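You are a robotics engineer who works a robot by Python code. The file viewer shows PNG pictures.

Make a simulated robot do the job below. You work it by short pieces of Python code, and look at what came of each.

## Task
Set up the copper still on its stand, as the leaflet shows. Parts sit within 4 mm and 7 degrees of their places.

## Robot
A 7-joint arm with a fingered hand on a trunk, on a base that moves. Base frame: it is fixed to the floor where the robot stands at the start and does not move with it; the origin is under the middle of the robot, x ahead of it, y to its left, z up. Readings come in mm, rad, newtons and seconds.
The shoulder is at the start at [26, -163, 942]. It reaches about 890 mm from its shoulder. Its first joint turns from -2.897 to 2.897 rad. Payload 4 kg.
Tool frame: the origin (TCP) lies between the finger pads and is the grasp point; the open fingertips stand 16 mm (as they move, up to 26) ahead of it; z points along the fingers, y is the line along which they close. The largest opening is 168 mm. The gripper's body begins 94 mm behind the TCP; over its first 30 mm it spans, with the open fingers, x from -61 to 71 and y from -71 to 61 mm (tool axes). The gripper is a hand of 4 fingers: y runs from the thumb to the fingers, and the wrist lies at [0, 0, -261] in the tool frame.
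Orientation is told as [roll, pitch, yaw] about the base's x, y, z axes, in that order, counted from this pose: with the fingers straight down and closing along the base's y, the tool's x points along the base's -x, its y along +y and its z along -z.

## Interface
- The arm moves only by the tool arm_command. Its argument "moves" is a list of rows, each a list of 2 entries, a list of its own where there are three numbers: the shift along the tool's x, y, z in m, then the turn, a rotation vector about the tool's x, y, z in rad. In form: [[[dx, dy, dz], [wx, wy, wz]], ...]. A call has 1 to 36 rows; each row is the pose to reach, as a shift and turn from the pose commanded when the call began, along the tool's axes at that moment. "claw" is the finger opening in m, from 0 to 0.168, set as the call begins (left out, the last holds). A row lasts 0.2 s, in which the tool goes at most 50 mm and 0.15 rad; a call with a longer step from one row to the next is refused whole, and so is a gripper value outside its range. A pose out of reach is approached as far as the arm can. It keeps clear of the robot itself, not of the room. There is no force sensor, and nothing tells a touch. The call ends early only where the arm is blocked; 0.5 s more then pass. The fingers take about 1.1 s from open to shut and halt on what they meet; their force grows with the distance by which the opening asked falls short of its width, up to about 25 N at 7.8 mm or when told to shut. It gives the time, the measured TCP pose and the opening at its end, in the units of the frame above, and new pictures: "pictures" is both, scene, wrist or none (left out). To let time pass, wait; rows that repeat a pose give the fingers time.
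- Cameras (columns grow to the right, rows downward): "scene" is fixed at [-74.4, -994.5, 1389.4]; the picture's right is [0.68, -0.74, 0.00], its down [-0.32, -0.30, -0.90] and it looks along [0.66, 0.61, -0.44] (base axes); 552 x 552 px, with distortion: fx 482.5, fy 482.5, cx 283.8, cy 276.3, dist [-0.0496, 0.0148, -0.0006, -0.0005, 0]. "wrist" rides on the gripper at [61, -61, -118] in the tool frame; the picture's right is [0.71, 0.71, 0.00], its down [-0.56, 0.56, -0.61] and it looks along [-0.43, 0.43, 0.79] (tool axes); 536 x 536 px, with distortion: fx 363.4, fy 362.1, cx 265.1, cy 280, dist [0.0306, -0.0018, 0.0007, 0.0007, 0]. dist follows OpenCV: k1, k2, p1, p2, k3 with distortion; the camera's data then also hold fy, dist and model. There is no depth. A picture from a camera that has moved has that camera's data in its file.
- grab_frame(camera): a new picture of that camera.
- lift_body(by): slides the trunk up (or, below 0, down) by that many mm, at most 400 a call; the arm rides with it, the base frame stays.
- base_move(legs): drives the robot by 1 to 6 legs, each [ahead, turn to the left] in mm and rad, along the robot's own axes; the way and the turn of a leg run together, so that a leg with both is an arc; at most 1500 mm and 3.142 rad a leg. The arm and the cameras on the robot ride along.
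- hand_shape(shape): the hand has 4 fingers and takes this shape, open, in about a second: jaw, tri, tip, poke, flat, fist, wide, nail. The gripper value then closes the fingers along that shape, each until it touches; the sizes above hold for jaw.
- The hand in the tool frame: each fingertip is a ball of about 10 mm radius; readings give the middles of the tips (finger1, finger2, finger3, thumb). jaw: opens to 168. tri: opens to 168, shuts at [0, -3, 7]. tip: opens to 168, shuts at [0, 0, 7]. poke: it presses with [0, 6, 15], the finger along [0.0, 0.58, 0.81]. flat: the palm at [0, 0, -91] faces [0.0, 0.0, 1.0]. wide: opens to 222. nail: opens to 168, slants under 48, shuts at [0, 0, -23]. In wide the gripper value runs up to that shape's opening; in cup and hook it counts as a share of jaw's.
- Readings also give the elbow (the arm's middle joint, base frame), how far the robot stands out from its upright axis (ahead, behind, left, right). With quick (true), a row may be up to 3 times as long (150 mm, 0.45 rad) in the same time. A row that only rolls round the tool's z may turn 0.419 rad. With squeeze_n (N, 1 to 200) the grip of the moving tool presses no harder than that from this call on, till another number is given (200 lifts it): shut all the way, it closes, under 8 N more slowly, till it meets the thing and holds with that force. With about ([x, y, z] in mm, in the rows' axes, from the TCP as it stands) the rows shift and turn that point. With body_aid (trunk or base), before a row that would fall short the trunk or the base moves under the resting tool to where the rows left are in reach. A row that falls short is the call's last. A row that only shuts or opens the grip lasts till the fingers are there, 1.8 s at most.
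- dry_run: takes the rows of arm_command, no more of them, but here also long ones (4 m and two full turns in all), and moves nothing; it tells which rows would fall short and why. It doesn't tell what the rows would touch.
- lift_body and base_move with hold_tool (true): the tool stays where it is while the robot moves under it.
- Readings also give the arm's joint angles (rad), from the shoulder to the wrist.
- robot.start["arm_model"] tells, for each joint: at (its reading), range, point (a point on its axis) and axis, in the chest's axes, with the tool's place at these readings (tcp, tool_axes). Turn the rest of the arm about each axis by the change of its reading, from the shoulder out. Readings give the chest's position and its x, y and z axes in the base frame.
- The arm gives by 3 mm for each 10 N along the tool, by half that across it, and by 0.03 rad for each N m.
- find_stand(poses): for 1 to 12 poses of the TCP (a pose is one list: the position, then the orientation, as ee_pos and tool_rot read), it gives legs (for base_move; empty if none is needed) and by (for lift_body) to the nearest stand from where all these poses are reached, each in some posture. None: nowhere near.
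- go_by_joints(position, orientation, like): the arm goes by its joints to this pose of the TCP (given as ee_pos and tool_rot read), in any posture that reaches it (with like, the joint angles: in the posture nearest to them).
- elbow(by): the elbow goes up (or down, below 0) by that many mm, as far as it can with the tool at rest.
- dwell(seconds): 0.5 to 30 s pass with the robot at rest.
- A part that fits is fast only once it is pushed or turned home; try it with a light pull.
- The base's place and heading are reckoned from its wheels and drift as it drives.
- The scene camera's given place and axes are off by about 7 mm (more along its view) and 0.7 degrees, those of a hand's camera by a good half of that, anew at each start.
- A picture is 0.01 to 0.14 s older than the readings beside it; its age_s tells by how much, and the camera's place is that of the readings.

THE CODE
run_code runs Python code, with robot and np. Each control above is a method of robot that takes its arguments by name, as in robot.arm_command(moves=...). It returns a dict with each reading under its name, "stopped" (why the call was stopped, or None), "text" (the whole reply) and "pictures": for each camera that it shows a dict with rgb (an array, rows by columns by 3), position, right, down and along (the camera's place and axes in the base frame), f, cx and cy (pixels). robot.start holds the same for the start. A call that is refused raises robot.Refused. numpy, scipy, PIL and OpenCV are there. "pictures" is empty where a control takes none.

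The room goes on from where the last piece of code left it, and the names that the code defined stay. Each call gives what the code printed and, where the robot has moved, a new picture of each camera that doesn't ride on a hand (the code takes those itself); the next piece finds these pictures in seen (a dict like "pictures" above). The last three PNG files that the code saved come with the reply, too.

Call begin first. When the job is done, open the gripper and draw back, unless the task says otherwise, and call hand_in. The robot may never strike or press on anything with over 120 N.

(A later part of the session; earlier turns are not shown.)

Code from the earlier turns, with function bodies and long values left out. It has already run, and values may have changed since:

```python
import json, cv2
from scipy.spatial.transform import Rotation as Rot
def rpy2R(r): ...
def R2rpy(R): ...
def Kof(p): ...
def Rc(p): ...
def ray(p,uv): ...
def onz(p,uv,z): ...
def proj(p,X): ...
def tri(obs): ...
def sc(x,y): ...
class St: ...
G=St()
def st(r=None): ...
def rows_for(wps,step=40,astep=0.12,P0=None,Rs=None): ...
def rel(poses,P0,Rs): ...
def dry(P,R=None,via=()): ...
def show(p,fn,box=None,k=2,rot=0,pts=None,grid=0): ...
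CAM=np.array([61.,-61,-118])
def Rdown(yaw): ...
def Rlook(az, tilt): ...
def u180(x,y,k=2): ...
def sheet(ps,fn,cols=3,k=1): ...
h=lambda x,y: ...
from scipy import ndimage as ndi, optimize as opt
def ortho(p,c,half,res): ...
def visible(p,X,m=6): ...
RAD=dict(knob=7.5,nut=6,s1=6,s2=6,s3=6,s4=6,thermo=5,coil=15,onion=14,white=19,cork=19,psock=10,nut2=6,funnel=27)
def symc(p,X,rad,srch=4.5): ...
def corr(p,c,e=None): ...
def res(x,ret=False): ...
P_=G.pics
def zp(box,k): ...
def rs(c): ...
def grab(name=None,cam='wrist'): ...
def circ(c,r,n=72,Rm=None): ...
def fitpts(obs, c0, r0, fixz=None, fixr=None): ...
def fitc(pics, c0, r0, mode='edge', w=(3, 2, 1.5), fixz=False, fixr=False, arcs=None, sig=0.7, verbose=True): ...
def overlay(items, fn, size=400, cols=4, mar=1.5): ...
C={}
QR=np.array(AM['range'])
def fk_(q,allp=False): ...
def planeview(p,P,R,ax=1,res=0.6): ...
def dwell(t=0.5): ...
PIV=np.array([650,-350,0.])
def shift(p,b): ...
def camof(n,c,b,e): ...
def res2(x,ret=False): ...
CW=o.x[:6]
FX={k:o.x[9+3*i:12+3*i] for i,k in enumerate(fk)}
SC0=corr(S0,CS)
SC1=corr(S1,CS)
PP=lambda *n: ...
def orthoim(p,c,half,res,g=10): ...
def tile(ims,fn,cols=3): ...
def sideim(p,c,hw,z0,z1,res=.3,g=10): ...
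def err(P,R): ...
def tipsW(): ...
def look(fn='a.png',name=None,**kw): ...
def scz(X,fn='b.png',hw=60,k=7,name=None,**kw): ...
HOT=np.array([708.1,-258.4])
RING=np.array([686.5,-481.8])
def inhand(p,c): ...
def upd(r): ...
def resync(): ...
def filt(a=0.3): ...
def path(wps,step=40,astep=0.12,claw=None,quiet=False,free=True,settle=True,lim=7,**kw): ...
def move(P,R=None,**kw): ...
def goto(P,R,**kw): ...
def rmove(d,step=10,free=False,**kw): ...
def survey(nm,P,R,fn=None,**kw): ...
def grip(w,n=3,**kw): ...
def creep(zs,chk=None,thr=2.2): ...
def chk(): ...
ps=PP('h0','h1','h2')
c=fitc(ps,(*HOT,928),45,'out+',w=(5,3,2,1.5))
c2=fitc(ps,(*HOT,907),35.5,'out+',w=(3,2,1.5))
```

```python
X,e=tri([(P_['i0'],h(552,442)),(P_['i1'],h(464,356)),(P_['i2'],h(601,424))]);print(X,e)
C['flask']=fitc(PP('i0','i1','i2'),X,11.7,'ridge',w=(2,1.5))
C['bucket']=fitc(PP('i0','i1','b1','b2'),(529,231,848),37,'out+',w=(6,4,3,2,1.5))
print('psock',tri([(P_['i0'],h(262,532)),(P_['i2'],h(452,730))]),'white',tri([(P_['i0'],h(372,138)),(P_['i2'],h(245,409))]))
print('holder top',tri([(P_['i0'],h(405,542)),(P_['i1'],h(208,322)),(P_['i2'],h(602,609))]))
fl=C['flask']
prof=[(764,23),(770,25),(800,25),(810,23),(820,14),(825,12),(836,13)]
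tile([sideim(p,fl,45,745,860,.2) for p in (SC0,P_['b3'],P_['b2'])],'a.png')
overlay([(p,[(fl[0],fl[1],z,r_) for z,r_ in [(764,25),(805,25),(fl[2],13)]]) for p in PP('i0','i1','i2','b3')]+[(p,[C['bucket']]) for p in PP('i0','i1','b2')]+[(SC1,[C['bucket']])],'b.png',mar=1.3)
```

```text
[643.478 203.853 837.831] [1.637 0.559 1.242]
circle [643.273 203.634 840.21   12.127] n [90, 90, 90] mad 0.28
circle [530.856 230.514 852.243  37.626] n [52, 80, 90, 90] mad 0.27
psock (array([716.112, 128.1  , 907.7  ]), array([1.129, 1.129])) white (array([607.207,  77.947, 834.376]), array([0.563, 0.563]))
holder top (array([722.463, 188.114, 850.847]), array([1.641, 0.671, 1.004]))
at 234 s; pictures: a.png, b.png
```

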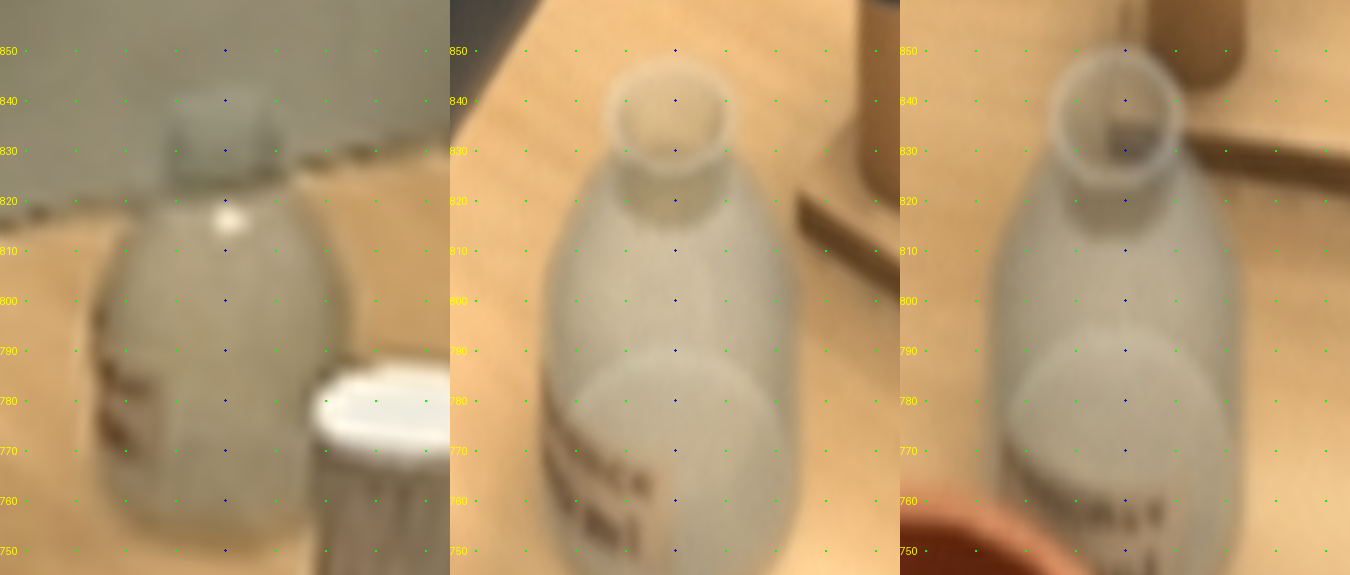

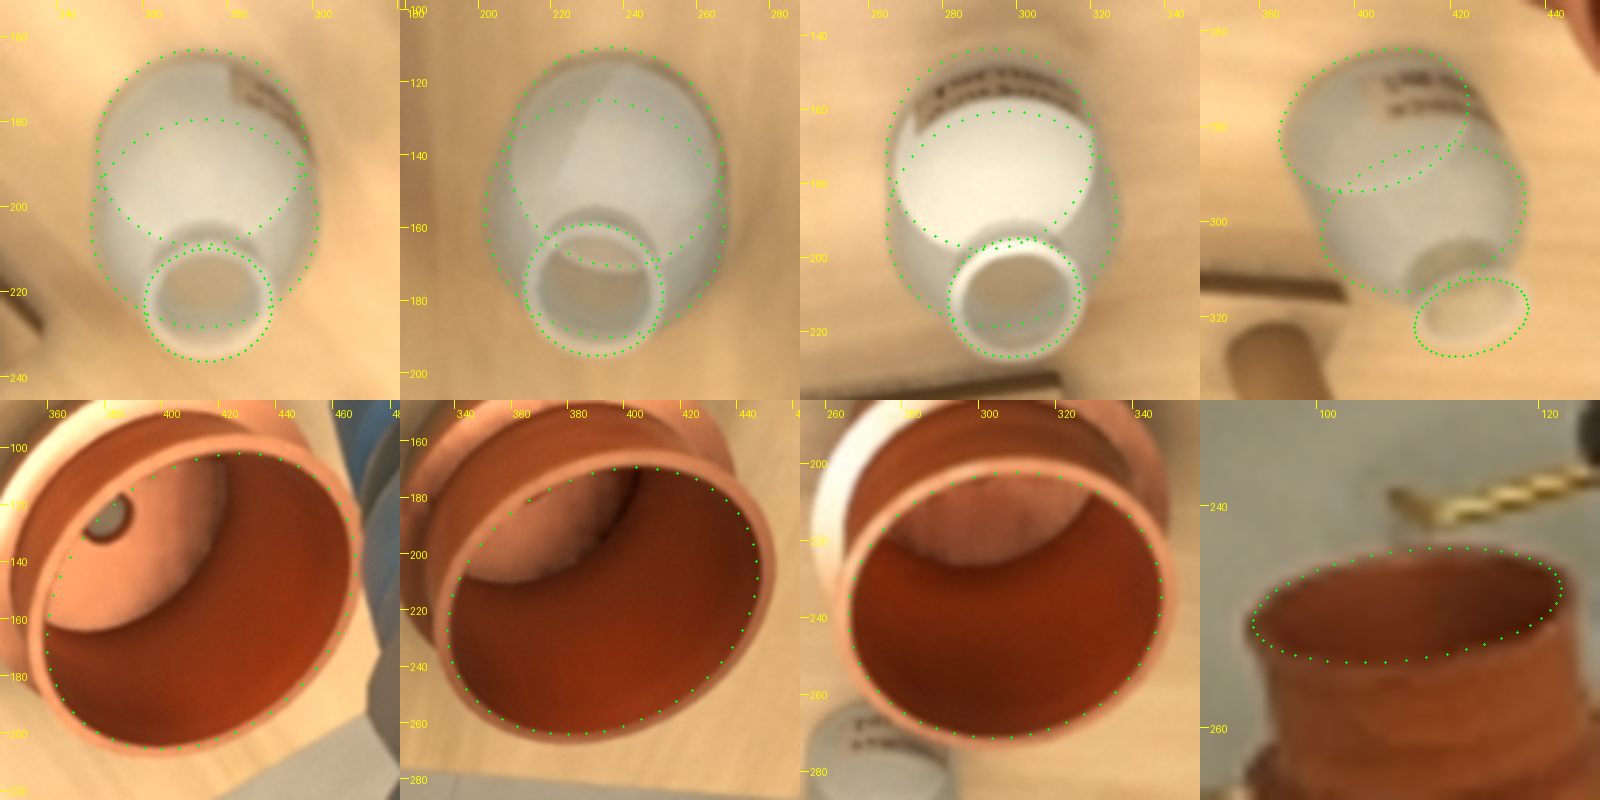

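```python
def Rtilt(az,th,roll):
    # tool z tilted th from straight down toward azimuth az; roll 0: tool x is 'down/back', tool y horizontal
    a=np.radians(az); ax=np.array([np.sin(a),-np.cos(a),0])
    return Rot.from_rotvec(ax*np.radians(th)).as_matrix()@Rdown(az)@Rot.from_rotvec([0,0,np.radians(roll)]).as_matrix()
def finger(rt,zt=7):
    b=np.array([45,-93.]);t=np.array([rt,zt]);L1,L2=55,58;D=min(np.linalg.norm(t-b),L1+L2-.01)
    a=np.arctan2(t[0]-b[0],t[1]-b[1])+np.arccos((L1**2+D**2-L2**2)/(2*L1*D)); k=b+L1*np.array([np.sin(a),np.cos(a)])
    return np.concatenate([np.linspace(b,k,10),np.linspace(k,t,11)[1:]])
def handsph(rs,zs=(7,7,7,7)):
    S=[];N=[]
    for i,(u,rt,zt) in enumerate(zip([(1,0),(0,1),(-1,0),(0,-1)],rs,zs)):
        for r_,z in finger(rt,zt): S.append((u[0]*r_,u[1]*r_,z,11));N.append('f%d'%i)
    for z in (-103,-115,-130):
        for a in np.arange(0,360,22.5): S.append((45*np.cos(np.radians(a)),45*np.sin(np.radians(a)),z,12));N.append('body')
    for x in (-25,0,25):
        for y in (-25,0,25): S.append((x,y,-105,14));N.append('palm')
    for z,r_ in((-150,45),(-180,35),(-215,42),(-261,55)): S.append((0,0,z,r_));N.append('wrist')
    S.append((66,-66,-126,24));N.append('cam')
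    return np.array(S,float),N
def dcyl(X,c,r,z0,z1):
    a=np.hypot(X[:,0]-c[0],X[:,1]-c[1])-r; b=np.maximum(z0-X[:,2],X[:,2]-z1)
    return np.hypot(np.maximum(a,0),np.maximum(b,0))+np.minimum(np.maximum(a,b),0)
def dring(X,c,r0,r1,z0,z1):
    q=np.hypot(X[:,0]-c[0],X[:,1]-c[1]); a=np.maximum(r0-q,q-r1); b=np.maximum(z0-X[:,2],X[:,2]-z1)
    return np.hypot(np.maximum(a,0),np.maximum(b,0))+np.minimum(np.maximum(a,b),0)
TA=np.radians(-5.5); TU=np.array([np.cos(TA),np.sin(TA)]); TV=np.array([-np.sin(TA),np.cos(TA)])
def dbox(X,c,hx,hy,z0,z1):
    D=X[:,:2]-np.array(c); q=np.stack([abs(D@TU)-hx,abs(D@TV)-hy,np.maximum(z0-X[:,2],X[:,2]-z1)],1)
    return np.linalg.norm(np.maximum(q,0),axis=1)+np.minimum(q.max(1),0)
ENV=dict(table=lambda X:dbox(X,(648,-229),316,570,735,764),board=lambda X:dbox(X,(698,-357.5),89,189,764,779.5),
 uring=lambda X:dring(X,RING,42,50,947,955.5),post=lambda X:dcyl(X,(754,-488.5),7,779,963),arm_=lambda X:dbox(X,(742,-487),10,6,945,956),lring=lambda X:dring(X,RING,29,34,779,786),
 hot=lambda X:dcyl(X,HOT,78,779,832),pot=lambda X:dcyl(X,HOT,69,830,932),handles=lambda X:dbox(X,HOT,24,98,888,898),
 col=lambda X:dcyl(X,(393,-481),54,764,850),rod1=lambda X:dcyl(X,(401,-630),4,764,920),rod2=lambda X:dcyl(X,(393,-709),4,764,920),burner=lambda X:dbox(X,(397,-669),45,80,764,830),
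 block=lambda X:dbox(X,(398,-252),36,97,764,796),thermo=lambda X:dcyl(X,(390,-327),7,796,871),coil=lambda X:dcyl(X,(403.5,-188),36,796,909),funnel=lambda X:dcyl(X,(395.6,-269.7),24,796,826),
 tray=lambda X:dbox(X,(533,-272),56,62,764,792),basket=lambda X:dcyl(X,(537.5,-136),42,764,828),onion=lambda X:dcyl(X,(466,54),62,764,860),bucket=lambda X:dcyl(X,(531,230.5),48,764,853),
 white=lambda X:dcyl(X,(608,78),18,764,833),brown=lambda X:dcyl(X,(586,-10),18,764,833),pipe=lambda X:dbox(X,(712,78),12,125,764,906),leaf=lambda X:dbox(X,(875,60),85,212,764,1030),glass=lambda X:dcyl(X,(885,-215),30,764,930))
def clear(P,R,H,skip=(),top=3):
    S,N=H; X=P+S[:,:3]@R.T; out=[]
    for k,f in ENV.items():
        if k in skip: continue
        d=f(X)-S[:,3]; i=d.argmin(); out.append((round(d[i],1),k,N[i]))
    return sorted(out)[:top]
def chestT(base=None,z=None):
    b=base or G.r['robot x, y, heading']; T=np.eye(4); T[:3,:3]=Rot.from_rotvec([0,0,b[2]]).as_matrix(); T[:3,3]=[b[0],b[1],z or G.r['chest position'][2]]; return T
def ik(P,R,q0,Tc=None,fix1=False,it=60):
    Tc=chestT() if Tc is None else Tc; Pl=Tc[:3,:3].T@(P-Tc[:3,3]); Rl=Tc[:3,:3].T@R; q=np.array(q0,float)
    for i in range(it):
        T,pts,ax=fk_(q,True); e=np.concatenate([(Pl-T[:3,3])/300,cv2.Rodrigues(Rl@T[:3,:3].T)[0].ravel()])
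        if np.linalg.norm(e)<1e-3: return q
        J=np.concatenate([np.cross(ax,T[:3,3]-pts).T/300,ax.T])
        if fix1: J[:,0]=0
        dq=J.T@np.linalg.solve(J@J.T+1e-3*np.eye(6),e); q=np.clip(q+dq/max(1,abs(dq).max()/.5),QR[:,0],QR[:,1])
def armsph(q,Tc=None):
    Tc=chestT() if Tc is None else Tc; T,pts,ax=fk_(q,True); W=pts@Tc[:3,:3].T+Tc[:3,3]; S=[];N=[]
    for a,b,r_,n in((2,3,62,'upper'),(3,4,55,'fore'),(4,5,52,'fore2')):
        for X in np.linspace(W[a],W[b],6): S.append((*X,r_));N.append(n)
    return np.array(S),N
def margin(q): return np.minimum(q-QR[:,0],QR[:,1]-q).min()
def sols(P,R,Tc=None,q1s=np.arange(-1.8,1.81,.3)):
    out=[]
    for q1 in q1s:
        for q7 in(-1.5,1.5):
            q=ik(P,R,[q1,-q1*1.3,.6,1.5,0,0,q7],Tc,True,40)
            if q is not None: out.append(q);break
    return out
H=handsph([62,62,62,62])
for th in (60,65,70,75):
  for az in (-50,-40,-30,-10):
    R=Rtilt(az,th,45); Q=np.array([*RING,779.5+63]); P=Q-7*R[:,2]
    print(th,az,'cam side',(R@CAM).round(),clear(P+[0,0,10],R,H,top=2),clear(P,R,H,top=2))
```

```text
60 -50 cam side [-93. 111. -16.] [(np.float64(8.8), 'post', 'f1'), (np.float64(9.7), 'uring', 'f1')] [(np.float64(8.8), 'post', 'f1'), (np.float64(12.9), 'lring', 'f3')]
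60 -40 cam side [-111.   93.  -16.] [(np.float64(9.7), 'uring', 'f1'), (np.float64(16.5), 'post', 'f1')] [(np.float64(12.9), 'lring', 'f0'), (np.float64(13.1), 'uring', 'body')]
60 -30 cam side [-126.   73.  -16.] [(np.float64(9.7), 'uring', 'f1'), (np.float64(21.2), 'lring', 'f0')] [(np.float64(12.9), 'lring', 'f0'), (np.float64(13.1), 'uring', 'body')]
60 -10 cam side [-143.   25.  -16.] [(np.float64(9.7), 'uring', 'f1'), (np.float64(21.2), 'lring', 'f0')] [(np.float64(12.9), 'lring', 'f0'), (np.float64(13.1), 'uring', 'body')]
65 -50 cam side [-92. 110. -28.] [(np.float64(12.2), 'post', 'f1'), (np.float64(13.0), 'uring', 'f1')] [(np.float64(5.9), 'tray', 'cam'), (np.float64(10.6), 'lring', 'f3')]
65 -40 cam side [-110.   92.  -28.] [(np.float64(13.0), 'uring', 'f1'), (np.float64(19.0), 'lring', 'f3')] [(np.float64(10.6), 'lring', 'f3'), (np.float64(12.3), 'board', 'f0')]
65 -30 cam side [-124.   72.  -28.] [(np.float64(13.0), 'uring', 'f2'), (np.float64(19.0), 'lring', 'f3')] [(np.float64(10.6), 'lring', 'f3'), (np.float64(12.3), 'board', 'f0')]
65 -10 cam side [-141.   25.  -28.] [(np.float64(13.0), 'uring', 'f2'), (np.float64(19.0), 'lring', 'f3')] [(np.float64(10.6), 'lring', 'f3'), (np.float64(12.3), 'board', 'f0')]
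70 -50 cam side [-90. 108. -41.] [(np.float64(5.1), 'tray', 'cam'), (np.float64(14.1), 'board', 'cam')] [(np.float64(0.2), 'tray', 'cam'), (np.float64(6.6), 'board', 'cam')]
70 -40 cam side [-108.   90.  -41.] [(np.float64(16.8), 'uring', 'f2'), (np.float64(17.1), 'lring', 'f3')] [(np.float64(8.7), 'lring', 'f3'), (np.float64(10.8), 'board', 'f0')]
70 -30 cam side [-122.   70.  -41.] [(np.float64(16.8), 'uring', 'f1'), (np.float64(17.1), 'lring', 'f3')] [(np.float64(8.7), 'lring', 'f3'), (np.float64(10.8), 'board', 'f0')]
70 -10 cam side [-138.   24.  -41.] [(np.float64(16.8), 'uring', 'f1'), (np.float64(17.1), 'lring', 'f0')] [(np.float64(8.7), 'lring', 'f0'), (np.float64(10.8), 'board', 'f0')]
75 -50 cam side [-88. 104. -53.] [(np.float64(2.0), 'board', 'cam'), (np.float64(2.8), 'tray', 'cam')] [(np.float64(-3.3), 'board', 'cam'), (np.float64(-1.2), 'table', 'cam')]
75 -40 cam side [-104.   88.  -53.] [(np.float64(8.8), 'table', 'cam'), (np.float64(15.7), 'lring', 'f0')] [(np.float64(-1.2), 'table', 'cam'), (np.float64(7.1), 'lring', 'f0')]
75 -30 cam side [-118.   68.  -53.] [(np.float64(8.8), 'table', 'cam'), (np.float64(15.7), 'lring', 'f0')] [(np.float64(-1.2), 'table', 'cam'), (np.float64(7.1), 'lring', 'f0')]
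75 -10 cam side [-134.   24.  -53.] [(np.float64(8.8), 'table', 'cam'), (np.float64(15.7), 'lring', 'f0')] [(np.float64(-1.2), 'table', 'cam'), (np.float64(7.0), 'col', 'wrist')]
at 234 s; pictures: none, as the robot has not moved
```

```python
def clear(P,R,H,skip=(),top=3):
    S,N=H; X=P+S[:,:3]@R.T; out=[]
    for k,f in ENV.items():
        if k in skip: continue
        d=f(X)-S[:,3]; i=d.argmin(); out.append((float(round(d[i],1)),k,N[i]))
    return sorted(out)[:top]
def aclear(q,Tc=None,top=1): return clear(np.zeros(3),np.eye(3),armsph(q,Tc),top=top)
th=66
for roll in (-45,135):
  for az in (-40,-30,-20):
    R=Rtilt(az,th,roll); Q=np.array([*RING,779.5+63]); P=Q-7*R[:,2]
    print(roll,az,'cam',(R@CAM).round(),clear(P+[0,0,10],R,H,top=2),clear(P,R,H,top=2))
    for q in sols(P,R): print('    ',q.round(2),round(margin(q),2),aclear(q))
print('pick')
for roll in (-45,135):
  for az in (20,30,40,50,60):
    R=Rtilt(az,th,roll); Q=np.array([643.3,203.7,765+63]); P=Q-7*R[:,2]
    print(roll,az,clear(P,R,H,skip=['table'],top=2),len(sols(P,R)))
```

```text
-45 -40 cam [-138.    3.   48.] [(13.7, 'uring', 'f2'), (18.6, 'lring', 'f0')] [(10.2, 'lring', 'f0'), (11.9, 'board', 'f0')]
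     [-1.8   2.28  1.05  1.74  0.17 -0.79 -2.18] 0.08 [(78.0, 'thermo', 'fore2')]
     [-1.5   2.08  0.99  1.93  0.03 -0.93 -2.32] 0.27 [(78.0, 'thermo', 'fore2')]
     [-1.2   1.9   0.94  2.12 -0.17 -1.07 -2.54] 0.44 [(78.1, 'thermo', 'fore2')]
     [-0.6   1.17  0.93  2.47  0.19 -1.41 -2.16] 0.09 [(78.0, 'thermo', 'fore2')]
     [ 0.6  -1.47  1.22  2.53  1.27 -0.31 -0.24] 0.04 [(28.9, 'coil', 'fore')]
     [ 0.9  -1.75  1.13  2.36  1.21 -0.24 -0.51] 0.21 [(35.3, 'coil', 'fore')]
     [ 1.2  -1.98  1.1   2.16  1.17 -0.21 -0.75] 0.3 [(39.6, 'coil', 'fore')]
     [ 1.5  -2.19  1.11  1.95  1.12 -0.22 -0.98] 0.17 [(43.0, 'coil', 'fore')]
-45 -30 cam [-136.  -21.   48.] [(13.7, 'uring', 'f2'), (18.6, 'lring', 'f1')] [(10.2, 'lring', 'f1'), (11.9, 'board', 'f0')]
     [-1.5   2.33  1.03  1.88 -0.54 -0.82 -2.94] 0.03 [(64.1, 'thermo', 'fore2')]
     [-0.9   2.02  1.09  2.22 -1.11 -0.87  2.61] 0.34 [(62.9, 'thermo', 'fore2')]
     [ 0.9  -1.72  1.23  2.48  1.36 -0.48 -0.33] 0.08 [(41.2, 'coil', 'fore')]
     [ 1.2  -1.94  1.13  2.3   1.24 -0.48 -0.66] 0.23 [(48.3, 'coil', 'fore')]
     [ 1.5  -2.13  1.09  2.11  1.13 -0.48 -0.95] 0.22 [(56.4, 'coil', 'fore')]
     [ 1.8  -2.32  1.09  1.91  1.   -0.49 -1.2 ] 0.04 [(63.5, 'thermo', 'fore2')]
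-45 -20 cam [-131.  -44.   48.] [(13.7, 'uring', 'f2'), (18.6, 'lring', 'f0')] [(10.2, 'lring', 'f0'), (11.9, 'board', 'f0')]
     [-1.2   2.31  1.08  1.94 -0.96 -0.58  2.83] 0.05 [(61.3, 'col', 'fore2')]
     [-0.9   2.13  1.09  2.12 -1.12 -0.57  2.55] 0.23 [(61.3, 'col', 'fore2')]
     [-0.6   1.94  1.14  2.32 -1.26 -0.56  2.24] 0.2 [(61.0, 'col', 'fore2')]
     [-0.3   1.72  1.26  2.5  -1.43 -0.56  1.87] 0.04 [(56.9, 'col', 'fore')]
     [ 1.2  -1.85  1.21  2.4   1.42 -0.76 -0.52] 0.04 [(38.5, 'thermo', 'fore')]
     [ 1.5  -2.04  1.1   2.22  1.15 -0.78 -0.96] 0.31 [(60.3, 'thermo', 'fore2')]
     [ 1.8  -2.21  1.05  2.04  0.9  -0.77 -1.32] 0.15 [(61.3, 'col', 'fore2')]
135 -40 cam [-27. 135.  48.] [(-1.2, 'pot', 'cam'), (0.9, 'handles', 'cam')] [(-1.2, 'pot', 'cam'), (-0.6, 'handles', 'cam')]
     [-1.8   2.28  1.05  1.74  0.17 -0.79  0.96] 0.08 [(78.0, 'thermo', 'fore2')]
     [-1.5   2.08  0.99  1.93  0.03 -0.93  0.82] 0.27 [(78.1, 'thermo', 'fore2')]
     [-1.2   1.9   0.94  2.12 -0.17 -1.07  0.6 ] 0.44 [(78.1, 'thermo', 'fore2')]
     [-0.9   1.79  0.99  2.29 -0.74 -1.18 -0.04] 0.28 [(78.4, 'thermo', 'fore2')]
     [-0.6   1.18  0.93  2.47  0.17 -1.41  0.97] 0.09 [(78.2, 'thermo', 'fore2')]
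     [ 0.6  -1.47  1.22  2.53  1.27 -0.31  2.9 ] 0.04 [(28.9, 'coil', 'fore')]
     [ 0.9  -1.75  1.13  2.36  1.21 -0.24  2.63] 0.21 [(35.4, 'coil', 'fore')]
     [ 1.2  -1.98  1.1   2.16  1.17 -0.21  2.39] 0.3 [(39.6, 'coil', 'fore')]
     [ 1.5  -2.19  1.11  1.95  1.12 -0.22  2.17] 0.17 [(43.1, 'coil', 'fore')]
135 -30 cam [-50. 129.  48.] [(13.7, 'uring', 'f0'), (18.6, 'lring', 'f3')] [(10.2, 'lring', 'f3'), (11.9, 'board', 'f2')]
     [-1.5   2.33  1.03  1.88 -0.54 -0.82  0.2 ] 0.03 [(64.1, 'thermo', 'fore2')]
     [-1.2   2.18  1.03  2.05 -0.81 -0.86 -0.12] 0.18 [(64.1, 'thermo', 'fore2')]
     [-0.9   2.02  1.09  2.22 -1.11 -0.87 -0.54] 0.34 [(62.9, 'thermo', 'fore2')]
     [ 0.9  -1.72  1.23  2.48  1.36 -0.48  2.81] 0.08 [(41.2, 'coil', 'fore')]
     [ 1.2  -1.94  1.13  2.3   1.24 -0.48  2.48] 0.23 [(48.3, 'coil', 'fore')]
     [ 1.5  -2.13  1.09  2.11  1.13 -0.48  2.19] 0.22 [(56.3, 'coil', 'fore')]
     [ 1.8  -2.32  1.1   1.91  1.   -0.49  1.94] 0.04 [(63.5, 'thermo', 'fore2')]
135 -20 cam [-72. 118.  48.] [(13.7, 'uring', 'f0'), (18.6, 'lring', 'f2')] [(10.2, 'lring', 'f2'), (11.9, 'board', 'f2')]
     [-1.2   2.31  1.08  1.94 -0.96 -0.58 -0.32] 0.05 [(61.4, 'col', 'fore2')]
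     [-0.9   2.13  1.09  2.12 -1.12 -0.57 -0.59] 0.23 [(61.4, 'col', 'fore2')]
     [-0.6   1.94  1.14  2.32 -1.26 -0.56 -0.9 ] 0.2 [(61.0, 'col', 'fore2')]
     [-0.3   1.72  1.26  2.5  -1.43 -0.56 -1.27] 0.04 [(56.9, 'col', 'fore')]
     [ 1.2  -1.85  1.21  2.4   1.42 -0.76  2.62] 0.04 [(38.5, 'thermo', 'fore')]
     [ 1.5  -2.04  1.1   2.22  1.15 -0.78  2.18] 0.31 [(60.3, 'thermo', 'fore2')]
     [ 1.8  -2.21  1.05  2.04  0.9  -0.77  1.82] 0.15 [(61.2, 'col', 'fore2')]
pick
-45 20 [(-38.3, 'bucket', 'f1'), (12.0, 'onion', 'wrist')] 5
-45 30 [(-32.5, 'bucket', 'f1'), (0.4, 'onion', 'wrist')] 7
-45 40 [(-21.0, 'bucket', 'f1'), (-3.5, 'onion', 'wrist')] 7
-45 50 [(-7.4, 'bucket', 'f1'), (-2.2, 'white', 'f0')] 9
-45 60 [(-10.2, 'white', 'body'), (3.5, 'bucket', 'f1')] 11
135 20 [(-38.3, 'bucket', 'f3'), (12.0, 'onion', 'wrist')] 8
135 30 [(-32.5, 'bucket', 'f3'), (0.4, 'onion', 'wrist')] 9
135 40 [(-21.0, 'bucket', 'f3'), (-3.5, 'onion', 'wrist')] 9
135 50 [(-7.4, 'bucket', 'f3'), (-2.2, 'white', 'f2')] 9
135 60 [(-10.2, 'white', 'body'), (3.5, 'bucket', 'f3')] 11
at 234 s; pictures: none, as the robot has not moved
```

```python
FL=np.array([643.3,203.7]); Rf=Rdown(-57)
print(clear(np.array([*FL,839]),Rf,handsph([40]*4)))
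goto((*FL,900),Rf,claw=70)
p=look(); c=fitc([p],(*FL,839),12.1,'ridge',w=(4,2,1.5),fixz=True); assert np.linalg.norm(c[:2]-FL)<3
goto((*FL,865),Rf,step=15)
p=look(); c=fitc([p],(*FL,839),12.1,'ridge',w=(4,2,1.5),fixz=True); assert np.linalg.norm(c[:2]-FL)<3
goto((*FL,839),Rf,step=10)
p=look(); c=fitc([p],(*FL,839),12.1,'ridge',w=(4,2,1.5),fixz=True)
```

```text
[(14.6, 'pipe', 'f2'), (26.0, 'bucket', 'f0'), (57.0, 'table', 'f0')]
t 236.2 pos [642.2, 205.2, 901.5] rot [-0.005, 0.004, -0.995] gap 68.6 stop None q [-0.206, -0.923, 1.075, 0.759, -0.014, 1.311, 0.478] base [151.2, -270.1, -0.092] trunk [-590.0, 0.0]
circle [644.708 203.543 839.     12.001] n [90] mad 0.19
t 237.7 pos [643.0, 202.8, 864.9] rot [-0.005, 0.004, -0.995] gap 68.6 stop None q [-0.204, -0.923, 1.11, 0.787, -0.012, 1.246, 0.475] base [151.2, -270.1, -0.092] trunk [-584.0, 6.0]
circle [644.498 203.828 839.     12.183] n [90] mad 0.24
t 239.2 pos [643.4, 203.8, 839.0] rot [0.002, 0.001, -0.995] gap 68.6 stop None q [-0.201, -0.93, 1.152, 0.801, -0.003, 1.183, 0.468] base [151.2, -270.1, -0.092] trunk [-584.0, 6.0]
circle [644.658 203.202 839.     12.285] n [90] mad 0.27
at 239 s; pictures: scene, a.png
```

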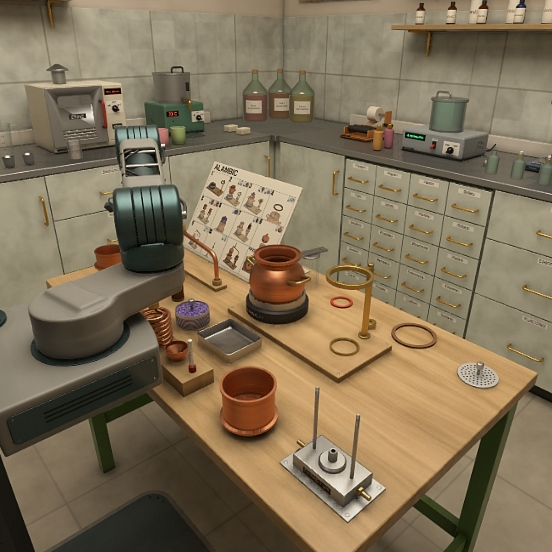

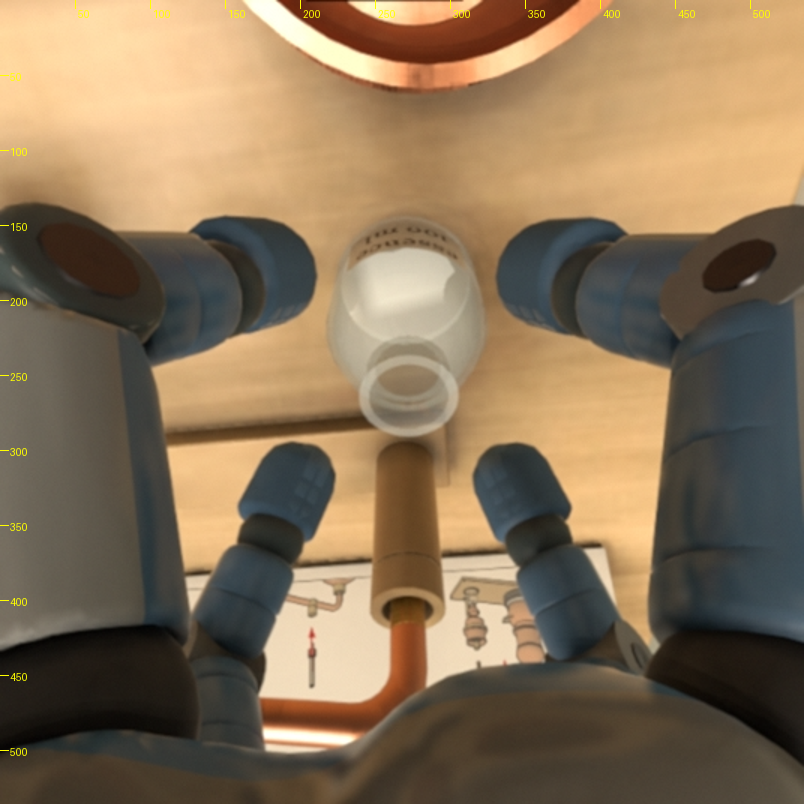

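```python
grip(36,2,squeeze_n=10); grip(0,5)
rmove((0,0,30),step=8); print(G.r['fingertips'])
p=look(); c=fitc([p],p['tcp']+[0,0,0],12.1,'ridge',w=(4,2,1.5),fixr=True); print(inhand(p,c))
```

```text
gap 36.2 [[26.3, 0.5, 6.3], [0.0, 26.3, 6.7], [-26.3, -0.5, 6.0], [-0.1, -27.6, 5.5]] tcp [643.4, 203.8, 839.0]
gap 23.8 [[20.0, -0.2, 6.3], [0.2, 21.2, 5.6], [-20.4, -0.1, 5.9], [-0.5, -18.9, 6.0]] tcp [643.5, 203.9, 838.8]
t 244.1 pos [644.6, 203.6, 868.9] rot [0.002, 0.001, -0.995] gap 23.8 stop None q [-0.211, -0.918, 1.096, 0.801, -0.003, 1.241, 0.466] base [151.2, -270.1, -0.092] trunk [-584.0, 6.0]
[[20.0, -0.2, 6.3], [0.2, 21.2, 5.6], [-20.4, -0.1, 5.9], [-0.5, -18.9, 6.0]]
circle [644.926 202.449 868.902  12.1  ] n [57] mad 0.3
[-1.143 -0.354 -0.004]
at 244 s; pictures: scene, a.png
```

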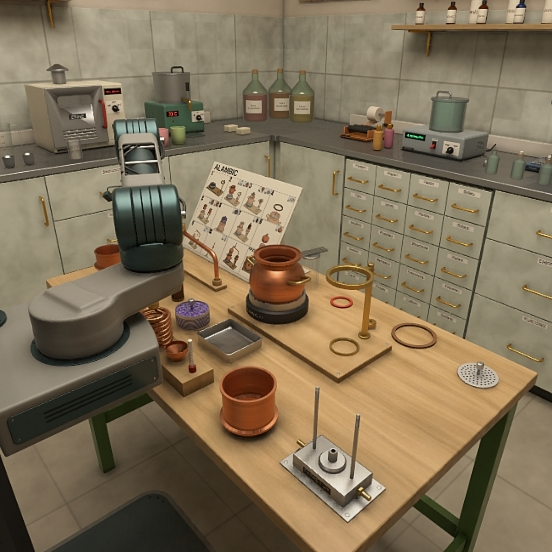

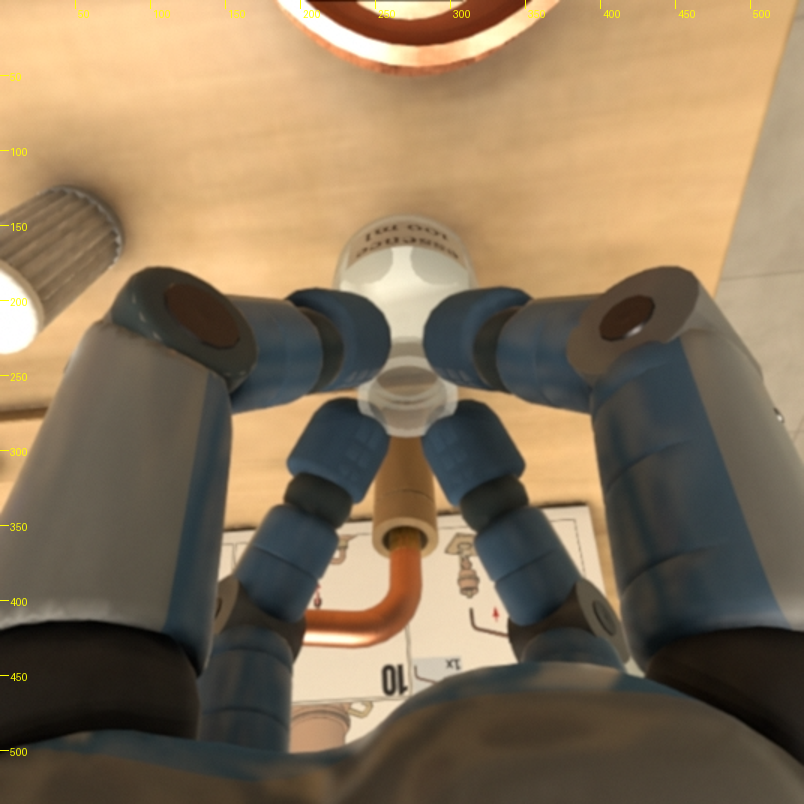

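```python
MID=np.array([690,-650.]); Rm=Rdown(-50.5)
path([((*FL,1050),None),((590,-100,1060),None),((570,-450,1060),Rm),((*MID,1040),None),((*MID,860),None)],step=35)
goto((*MID,848),Rm,step=6)
def chk():
    p=grab(); c=fitc([p],p['tcp']+[0,0,0],12.1,'ridge',w=(3,2,1.5),fixr=True,verbose=False); return inhand(p,c).round(1),c[:3].round(1)
creep([842,840,838.5,837,835.5],chk,thr=1.9)
look(); scz((*MID,800),hw=45,k=9);
```

```text
t 253.4 pos [689.2, -649.2, 860.0] rot [0.002, -0.004, -0.883] gap 22.9 stop None q [0.731, -0.223, 0.71, 1.546, 0.0, 0.881, -1.288] base [151.2, -270.1, -0.092] trunk [-584.0, 6.0]
t 254.9 pos [689.2, -650.8, 848.5] rot [0.002, -0.004, -0.883] gap 22.9 stop None q [0.731, -0.22, 0.744, 1.536, 0.0, 0.859, -1.292] base [151.2, -270.1, -0.092] trunk [-584.0, 6.0]
z 842 e [-1.  -0.3  0.7] a [-1. -3. -1.] tips z [6.3 6.  5.  6. ] 22.9 (array([ 0.4, -0.4,  0.1]), array([ 688.2, -650.5,  842.6]))
z 840 e [-0.2  1.6  1.1] a [-1. -3. -1.] tips z [6.3 6.  5.  6. ] 22.9 (array([-0.9, -0.8, -2.1]), array([ 689.6, -649.8,  843.2]))
z 838.5 e [1.4 1.6 3.2] a [-1. -3. -1.] tips z [6.3 3.8 5.  6. ] 23.5 (array([ 1.3, -2.4, -1.3]), array([ 688.5, -649.2,  843. ]))
at 259 s; pictures: scene, a.png, b.png
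```

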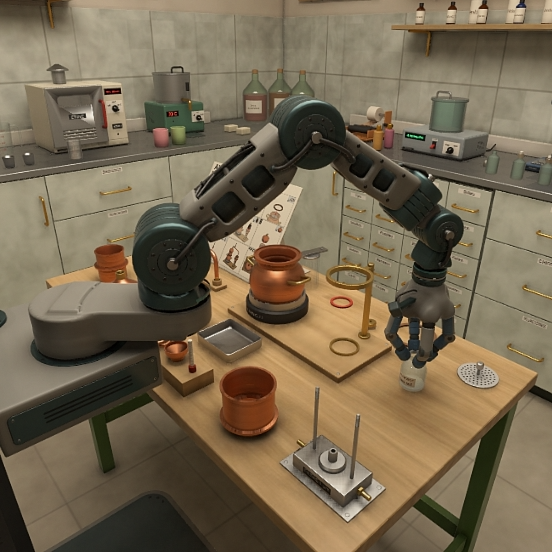

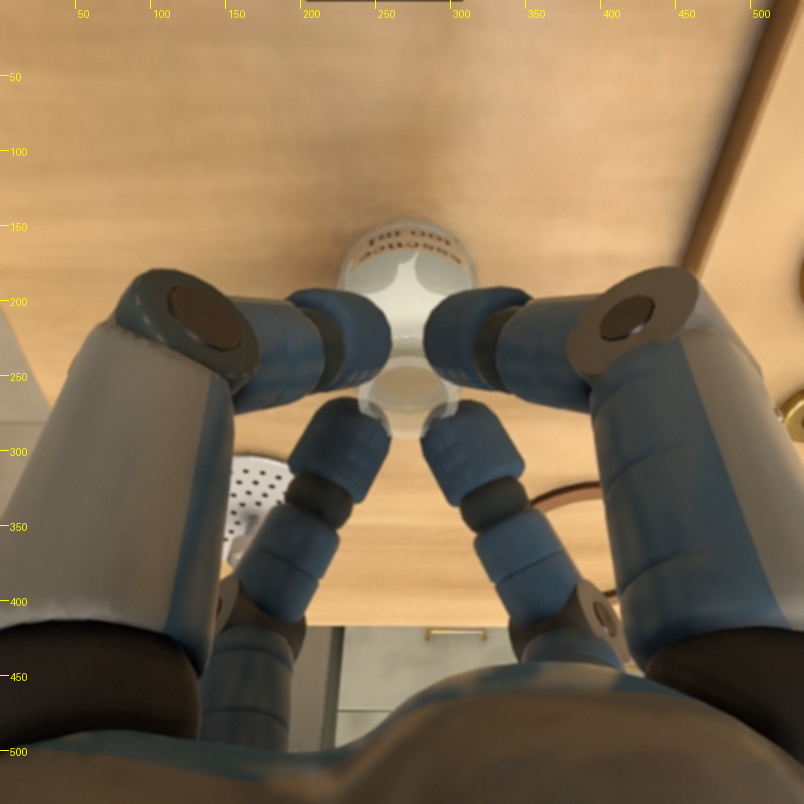

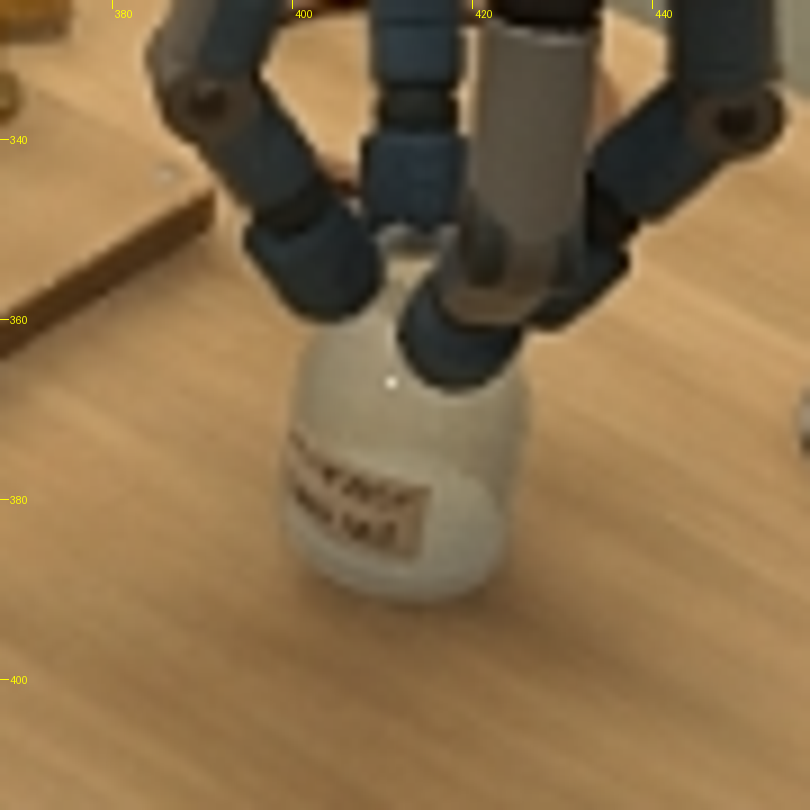

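```python
rmove((0,0,1.5),quiet=True)
grip(40,3); grip(110,3)
rmove((0,0,70),step=15,free=True)
pa=survey('j0',(*MID,920),Rm,claw=168)
pb=survey('j1',(*MID,920),Rdown(-140))
pc=survey('j2',(MID[0]-20,MID[1],920),Rdown(-20))
c=fitc([pa,pb,pc],(*MID,839),12.1,'ridge',w=(4,2,1.5)); C['flask']=c
overlay([(p,[(c[0],c[1],z,r_) for z,r_ in [(764,25.5),(803,25.5),(c[2],12.1)]]) for p in (pa,pb,pc,grab(cam='scene'))],'b.png',mar=1.3)
```

```text
gap 41.6 [[28.7, 0.5, 5.8], [0.1, 29.4, 6.2], [-29.1, 0.2, 5.9], [-0.4, -30.7, 6.2]] tcp [690.0, -648.8, 842.5]
gap 109.1 [[64.3, 0.1, 7.3], [0.3, 64.3, 7.1], [-63.4, -0.5, 7.2], [-0.4, -63.5, 6.5]] tcp [690.0, -648.8, 842.5]
t 265.0 pos [691.7, -650.8, 911.0] rot [0.002, -0.004, -0.883] gap 109.2 stop None q [0.723, -0.209, 0.623, 1.499, 0.0, 1.016, -1.293] base [151.2, -270.1, -0.092] trunk [-584.0, 6.0]
circle [ 692.836 -647.477  838.369   12.14 ] n [49, 90, 90] mad 0.26
at 274 s; pictures: scene, b.png
```

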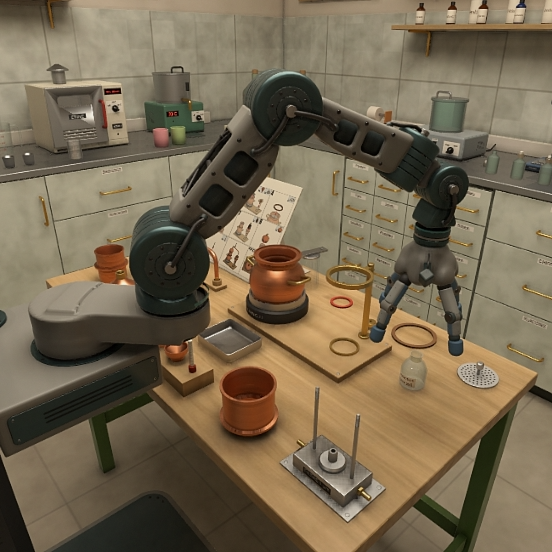

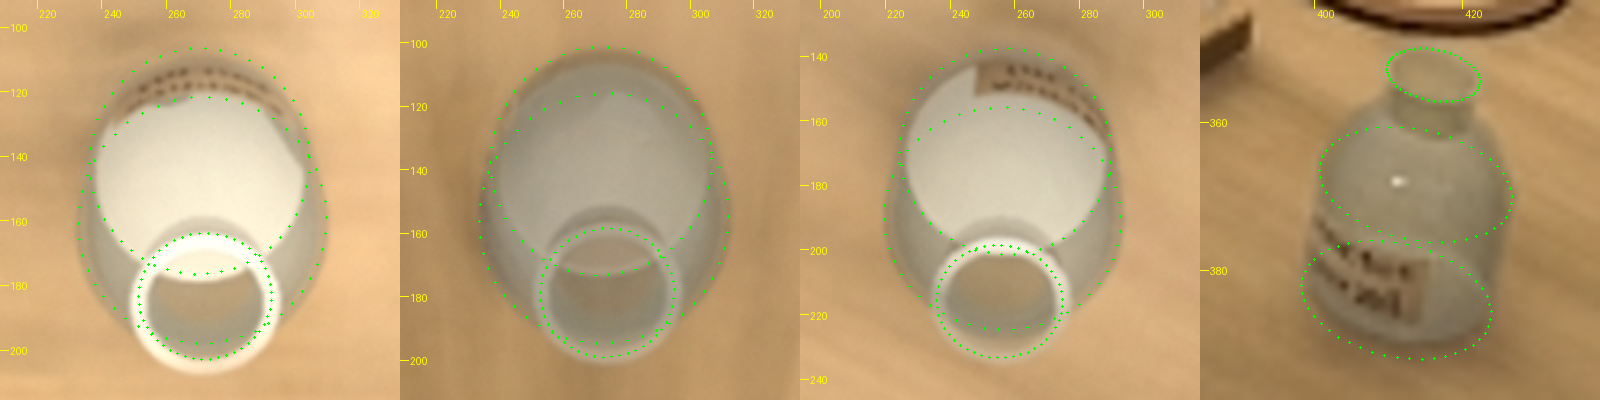

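```python
MID=np.array([692.3,-647.7]); AZ=-27; TH=70; Rs=Rtilt(AZ,TH,-45); fw=np.array([np.cos(np.radians(AZ)),np.sin(np.radians(AZ)),0])
def sideP(xy,zb,q=60.5,f=1.5): return np.array([*xy,zb+q])+f*fw-7*Rs[:,2]
Pg=sideP(MID,765); Pp=sideP(RING,780)
wps=[((660,-640,1020),G.R),(Pg+[0,0,170],Rs),(Pg+[0,0,80],Rs),(Pg,Rs),(Pg+[0,0,27],Rs),(Pp+[-45,-40,12],Rs),(Pp+[0,0,12],Rs),(Pp,Rs),(Pp-30*fw+[0,0,3],Rs),(Pp-75*fw+[0,0,15],Rs),(Pp-110*fw+[0,0,60],Rs)]
def check(wps,H,skip=(),dryrun=True):
    Pa,Ra=G.P,G.R
    for P,R in wps:
        R=Ra if R is None else R
        ps=rows_for([(P,R)],10,.1,Pa,Ra); print(np.round(P),min(clear(a,b,H,skip,2) for a,b in ps)); Pa,Ra=ps[-1]
    if dryrun:
        ps=rows_for(wps,400,1.0); print(robot.dry_run(moves=rel(ps,G.P,G.R))['text'].split('fingertips')[0])
check(wps,handsph([59]*4))
for P in (Pg,Pp):
    for q in sols(P,Rs): print('    ',q.round(2),round(margin(q),2),aclear(q))
    print()
st()
```

```text
[ 660 -640 1020] [(39.1, 'uring', 'f1'), (84.0, 'arm_', 'f1')]
[ 688. -645.  998.] [(30.7, 'uring', 'f1'), (94.8, 'arm_', 'f1')]
[ 688. -645.  908.] [(30.6, 'uring', 'f1'), (95.9, 'arm_', 'f1')]
[ 688. -645.  828.] [(11.3, 'table', 'f0'), (17.2, 'board', 'f1')]
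[ 688. -645.  855.] [(20.3, 'table', 'f0'), (22.5, 'board', 'f1')]
[ 637. -519.  855.] [(13.5, 'uring', 'f2'), (16.3, 'lring', 'f1')]
[ 682. -479.  855.] [(13.5, 'uring', 'f2'), (16.3, 'lring', 'f1')]
[ 682. -479.  843.] [(7.1, 'lring', 'f0'), (10.8, 'board', 'f0')]
[ 655. -466.  846.] [(9.3, 'lring', 'f0'), (11.5, 'board', 'f0')]
[ 615. -445.  858.] [(16.2, 'board', 'f0'), (21.8, 'thermo', 'wrist')]
[ 584. -430.  903.] [(28.7, 'thermo', 'wrist'), (33.3, 'board', 'f1')]
would fall short: row 11, 12 (row 11: the arm would meet the robot's body; short by 16.0 mm and 0.0 rad; another posture of the arm reaches the last pose; with body_aid the robot looks for a place from which the rows are in reach)

     [-0.6   1.94  1.24  1.67 -1.03 -0.46  2.83] 0.17 [(25.7, 'col', 'fore2')]
     [-0.3   1.69  1.21  1.9  -1.15 -0.52  2.6 ] 0.32 [(25.7, 'col', 'fore2')]
     [ 0.    1.39  1.23  2.1  -1.28 -0.59  2.36] 0.19 [(25.2, 'col', 'fore2')]
     [ 0.3   1.03  1.3   2.24 -1.44 -0.69  2.12] 0.03 [(22.0, 'col', 'fore2')]
     [ 0.6  -0.14  1.19  2.35  0.98 -1.66 -1.41] 0.21 [(25.6, 'col', 'fore2')]
     [ 0.9  -0.55  1.08  2.36  0.52 -1.51 -1.83] 0.21 [(25.5, 'col', 'fore2')]
     [ 1.2  -0.76  1.04  2.27 -0.3  -1.38 -2.67] 0.3 [(25.6, 'col', 'fore2')]
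     [ 1.5  -1.45  1.12  2.08  0.8  -1.14 -1.49] 0.49 [(25.6, 'col', 'fore2')]
     [ 1.8  -1.68  1.1   1.9   0.48 -1.01 -1.85] 0.67 [(25.6, 'col', 'fore2')]

     [-1.2   2.26  1.12  2.   -1.02 -0.81  2.79] 0.1 [(46.5, 'thermo', 'fore2')]
     [-0.9   2.09  1.18  2.17 -1.28 -0.78  2.41] 0.18 [(41.3, 'thermo', 'fore2')]
     [-0.6   1.17  1.19  2.37  1.21 -1.76 -1.22] 0.19 [(46.5, 'thermo', 'fore2')]
     [-0.3   0.84  1.12  2.55  0.72 -1.8  -1.71] 0.02 [(46.6, 'thermo', 'fore2')]
     [ 1.2  -1.95  1.23  2.31  1.39 -0.53 -0.52] 0.08 [(25.2, 'thermo', 'fore')]
     [ 1.5  -2.14  1.17  2.12  1.25 -0.57 -0.83] 0.22 [(36.2, 'thermo', 'fore2')]
     [ 1.8  -2.32  1.15  1.93  1.1  -0.6  -1.12] 0.04 [(42.1, 'thermo', 'fore2')]

t 274.2 pos [669.3, -650.8, 921.4] rot [-0.001, 0.001, -0.346] gap 166.6 stop None q [0.81, -0.3, 0.564, 1.564, 0.0, 1.018, -1.824] base [151.2, -270.1, -0.092] trunk [-584.0, 6.0]
at 274 s; pictures: scene
```

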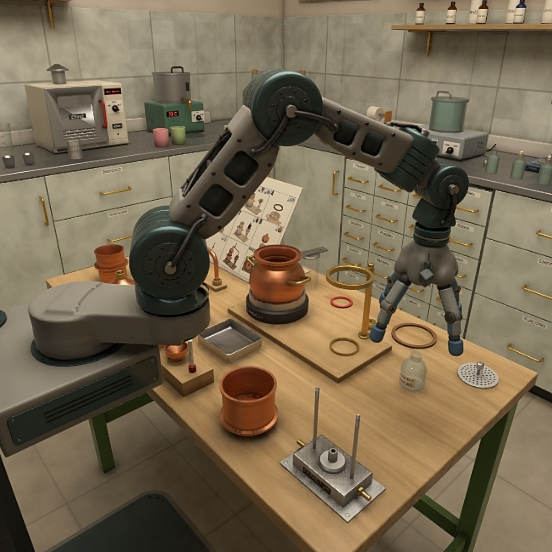

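```python
G.off=np.zeros(3)
def toW(P):
    M=Rot.from_rotvec([0,0,G.off[2]]).as_matrix(); return M@(np.array(P,float)-PIV)+PIV+[G.off[0],G.off[1],0]
def upd(r):
    G.r=r; G.mP=toW(r['ee_pos']); G.mR=Rot.from_rotvec([0,0,G.off[2]]).as_matrix()@rpy2R(r['tool_rot']); return r
def st():
    r=G.r; print('t',r['time'],'pos',G.mP.round(1),'rot',R2rpy(G.mR).round(3),'gap',r['finger_gap'],'q',np.round(r['joint angles'],2),'base',r['robot x, y, heading'],'up',r['trunk travel left (down, up)'][1])
def grab(name=None,cam='wrist'):
    p=robot.grab_frame(camera=cam)['pictures'][cam]
    if cam=='wrist':
        p=shift(corr(p,CW),G.off); p['tcp']=G.mP.copy(); p['R']=G.mR.copy(); p['tips']=G.r['fingertips']
    else:
        q=dict(SC0); q['rgb']=p['rgb']; p=q
    if name: G.pics[name]=p
    return p
def chestT(base=None,z=None):
    b=base or G.r['robot x, y, heading']; T=np.eye(4); T[:3,:3]=Rot.from_rotvec([0,0,b[2]+G.off[2]]).as_matrix(); T[:3,3]=toW([b[0],b[1],z or G.r['chest position'][2]]); return T
LM=['s1','s2','s3','s4','nut2','nut']
def marks(ps,keys=None,cmax=.16,srch=7):
    out=[]
    for p in ps:
        for k in keys or LM:
            if visible(p,FX[k]) and p['position'][2]-FX[k][2]>0.55*np.linalg.norm(p['position']-FX[k]):
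                Y,cc=symc(p,FX[k],RAD[k],srch=srch)
                if cc<cmax: out.append((k,Y)); print(k,(Y-FX[k])[:2].round(1),round(cc,2),end=' | ')
        print()
    return out
def reloc(ps,keys=None):
    m=marks(ps,keys); b0=np.array(G.r['robot x, y, heading'][:2])
    def f(b):
        M=Rot.from_rotvec([0,0,b[2]]).as_matrix(); return np.concatenate([(M@(Y-PIV)+PIV+[b[0],b[1],0]-FX[k])[:2] for k,Y in m]+[[b[2]/.006]])
    b=opt.least_squares(f,np.zeros(3),x_scale=[1,1,.001]).x; print('reloc',b,'res',f(b).std())
    M=Rot.from_rotvec([0,0,b[2]]).as_matrix()
    G.off=G.off+b; G.P=M@(G.P-PIV)+PIV+[b[0],b[1],0]; G.R=M@G.R; upd(G.r)
    for p in ps: p.update(shift(p,b)); p['tcp']=M@(p['tcp']-PIV)+PIV+[b[0],b[1],0]; p['R']=M@p['R']
def trunk_up():
    u=G.r['trunk travel left (down, up)'][1]
    if u>3: upd(robot.lift_body(by=u)); dwell(); resync()
def drive(legs,**kw):
    r=upd(robot.base_move(legs=legs,**kw)); print(r['stopped']); dwell(); resync(); st()
move((660,-640,1040),None); trunk_up()
drive([[-100,0]])
ps=[survey('k0',(620,-600,1020),Rdown(-20)),survey('k1',(680,-560,1030),Rdown(-50)),survey('k2',(660,-440,1040),Rdown(-130)),survey('k3',(640,-600,1030),Rdown(20))]
reloc(ps); sheet(ps,'a.png',cols=2,k=1)
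```

```text
t 276.0 pos [ 659.  -638.7 1039.2] rot [-0.001  0.001 -0.347] gap 166.6 q [ 0.78 -0.28  0.38  1.42  0.    1.34 -1.82] base [151.2, -270.1, -0.092] up 6.0
None
t 279.3 pos [ 559.9 -628.8 1045.9] rot [-0.001  0.001 -0.347] gap 166.6 q [ 0.82 -0.33  0.38  1.41  0.    1.35 -1.81] base [52.6, -265.4, -0.092] up 0.0
s3 [0.7 0.5] 0.03 | s4 [ 0.5 -0.1] 0.07 | nut2 [ 0.1 -0.5] 0.01 | 
s4 [-0.1 -0.5] 0.03 | 
s3 [-0.9 -1.2] 0.04 | s4 [-0.4 -1.6] 0.09 | nut2 [-0.  -0.8] 0.01 | 
s3 [0.4 1.2] 0.02 | s4 [0.6 1.1] 0.07 | nut2 [0.7 1.2] 0.01 | 
reloc [-0.336 -0.023  0.001] res 0.73462135954921
at 291 s; pictures: scene, a.png
```

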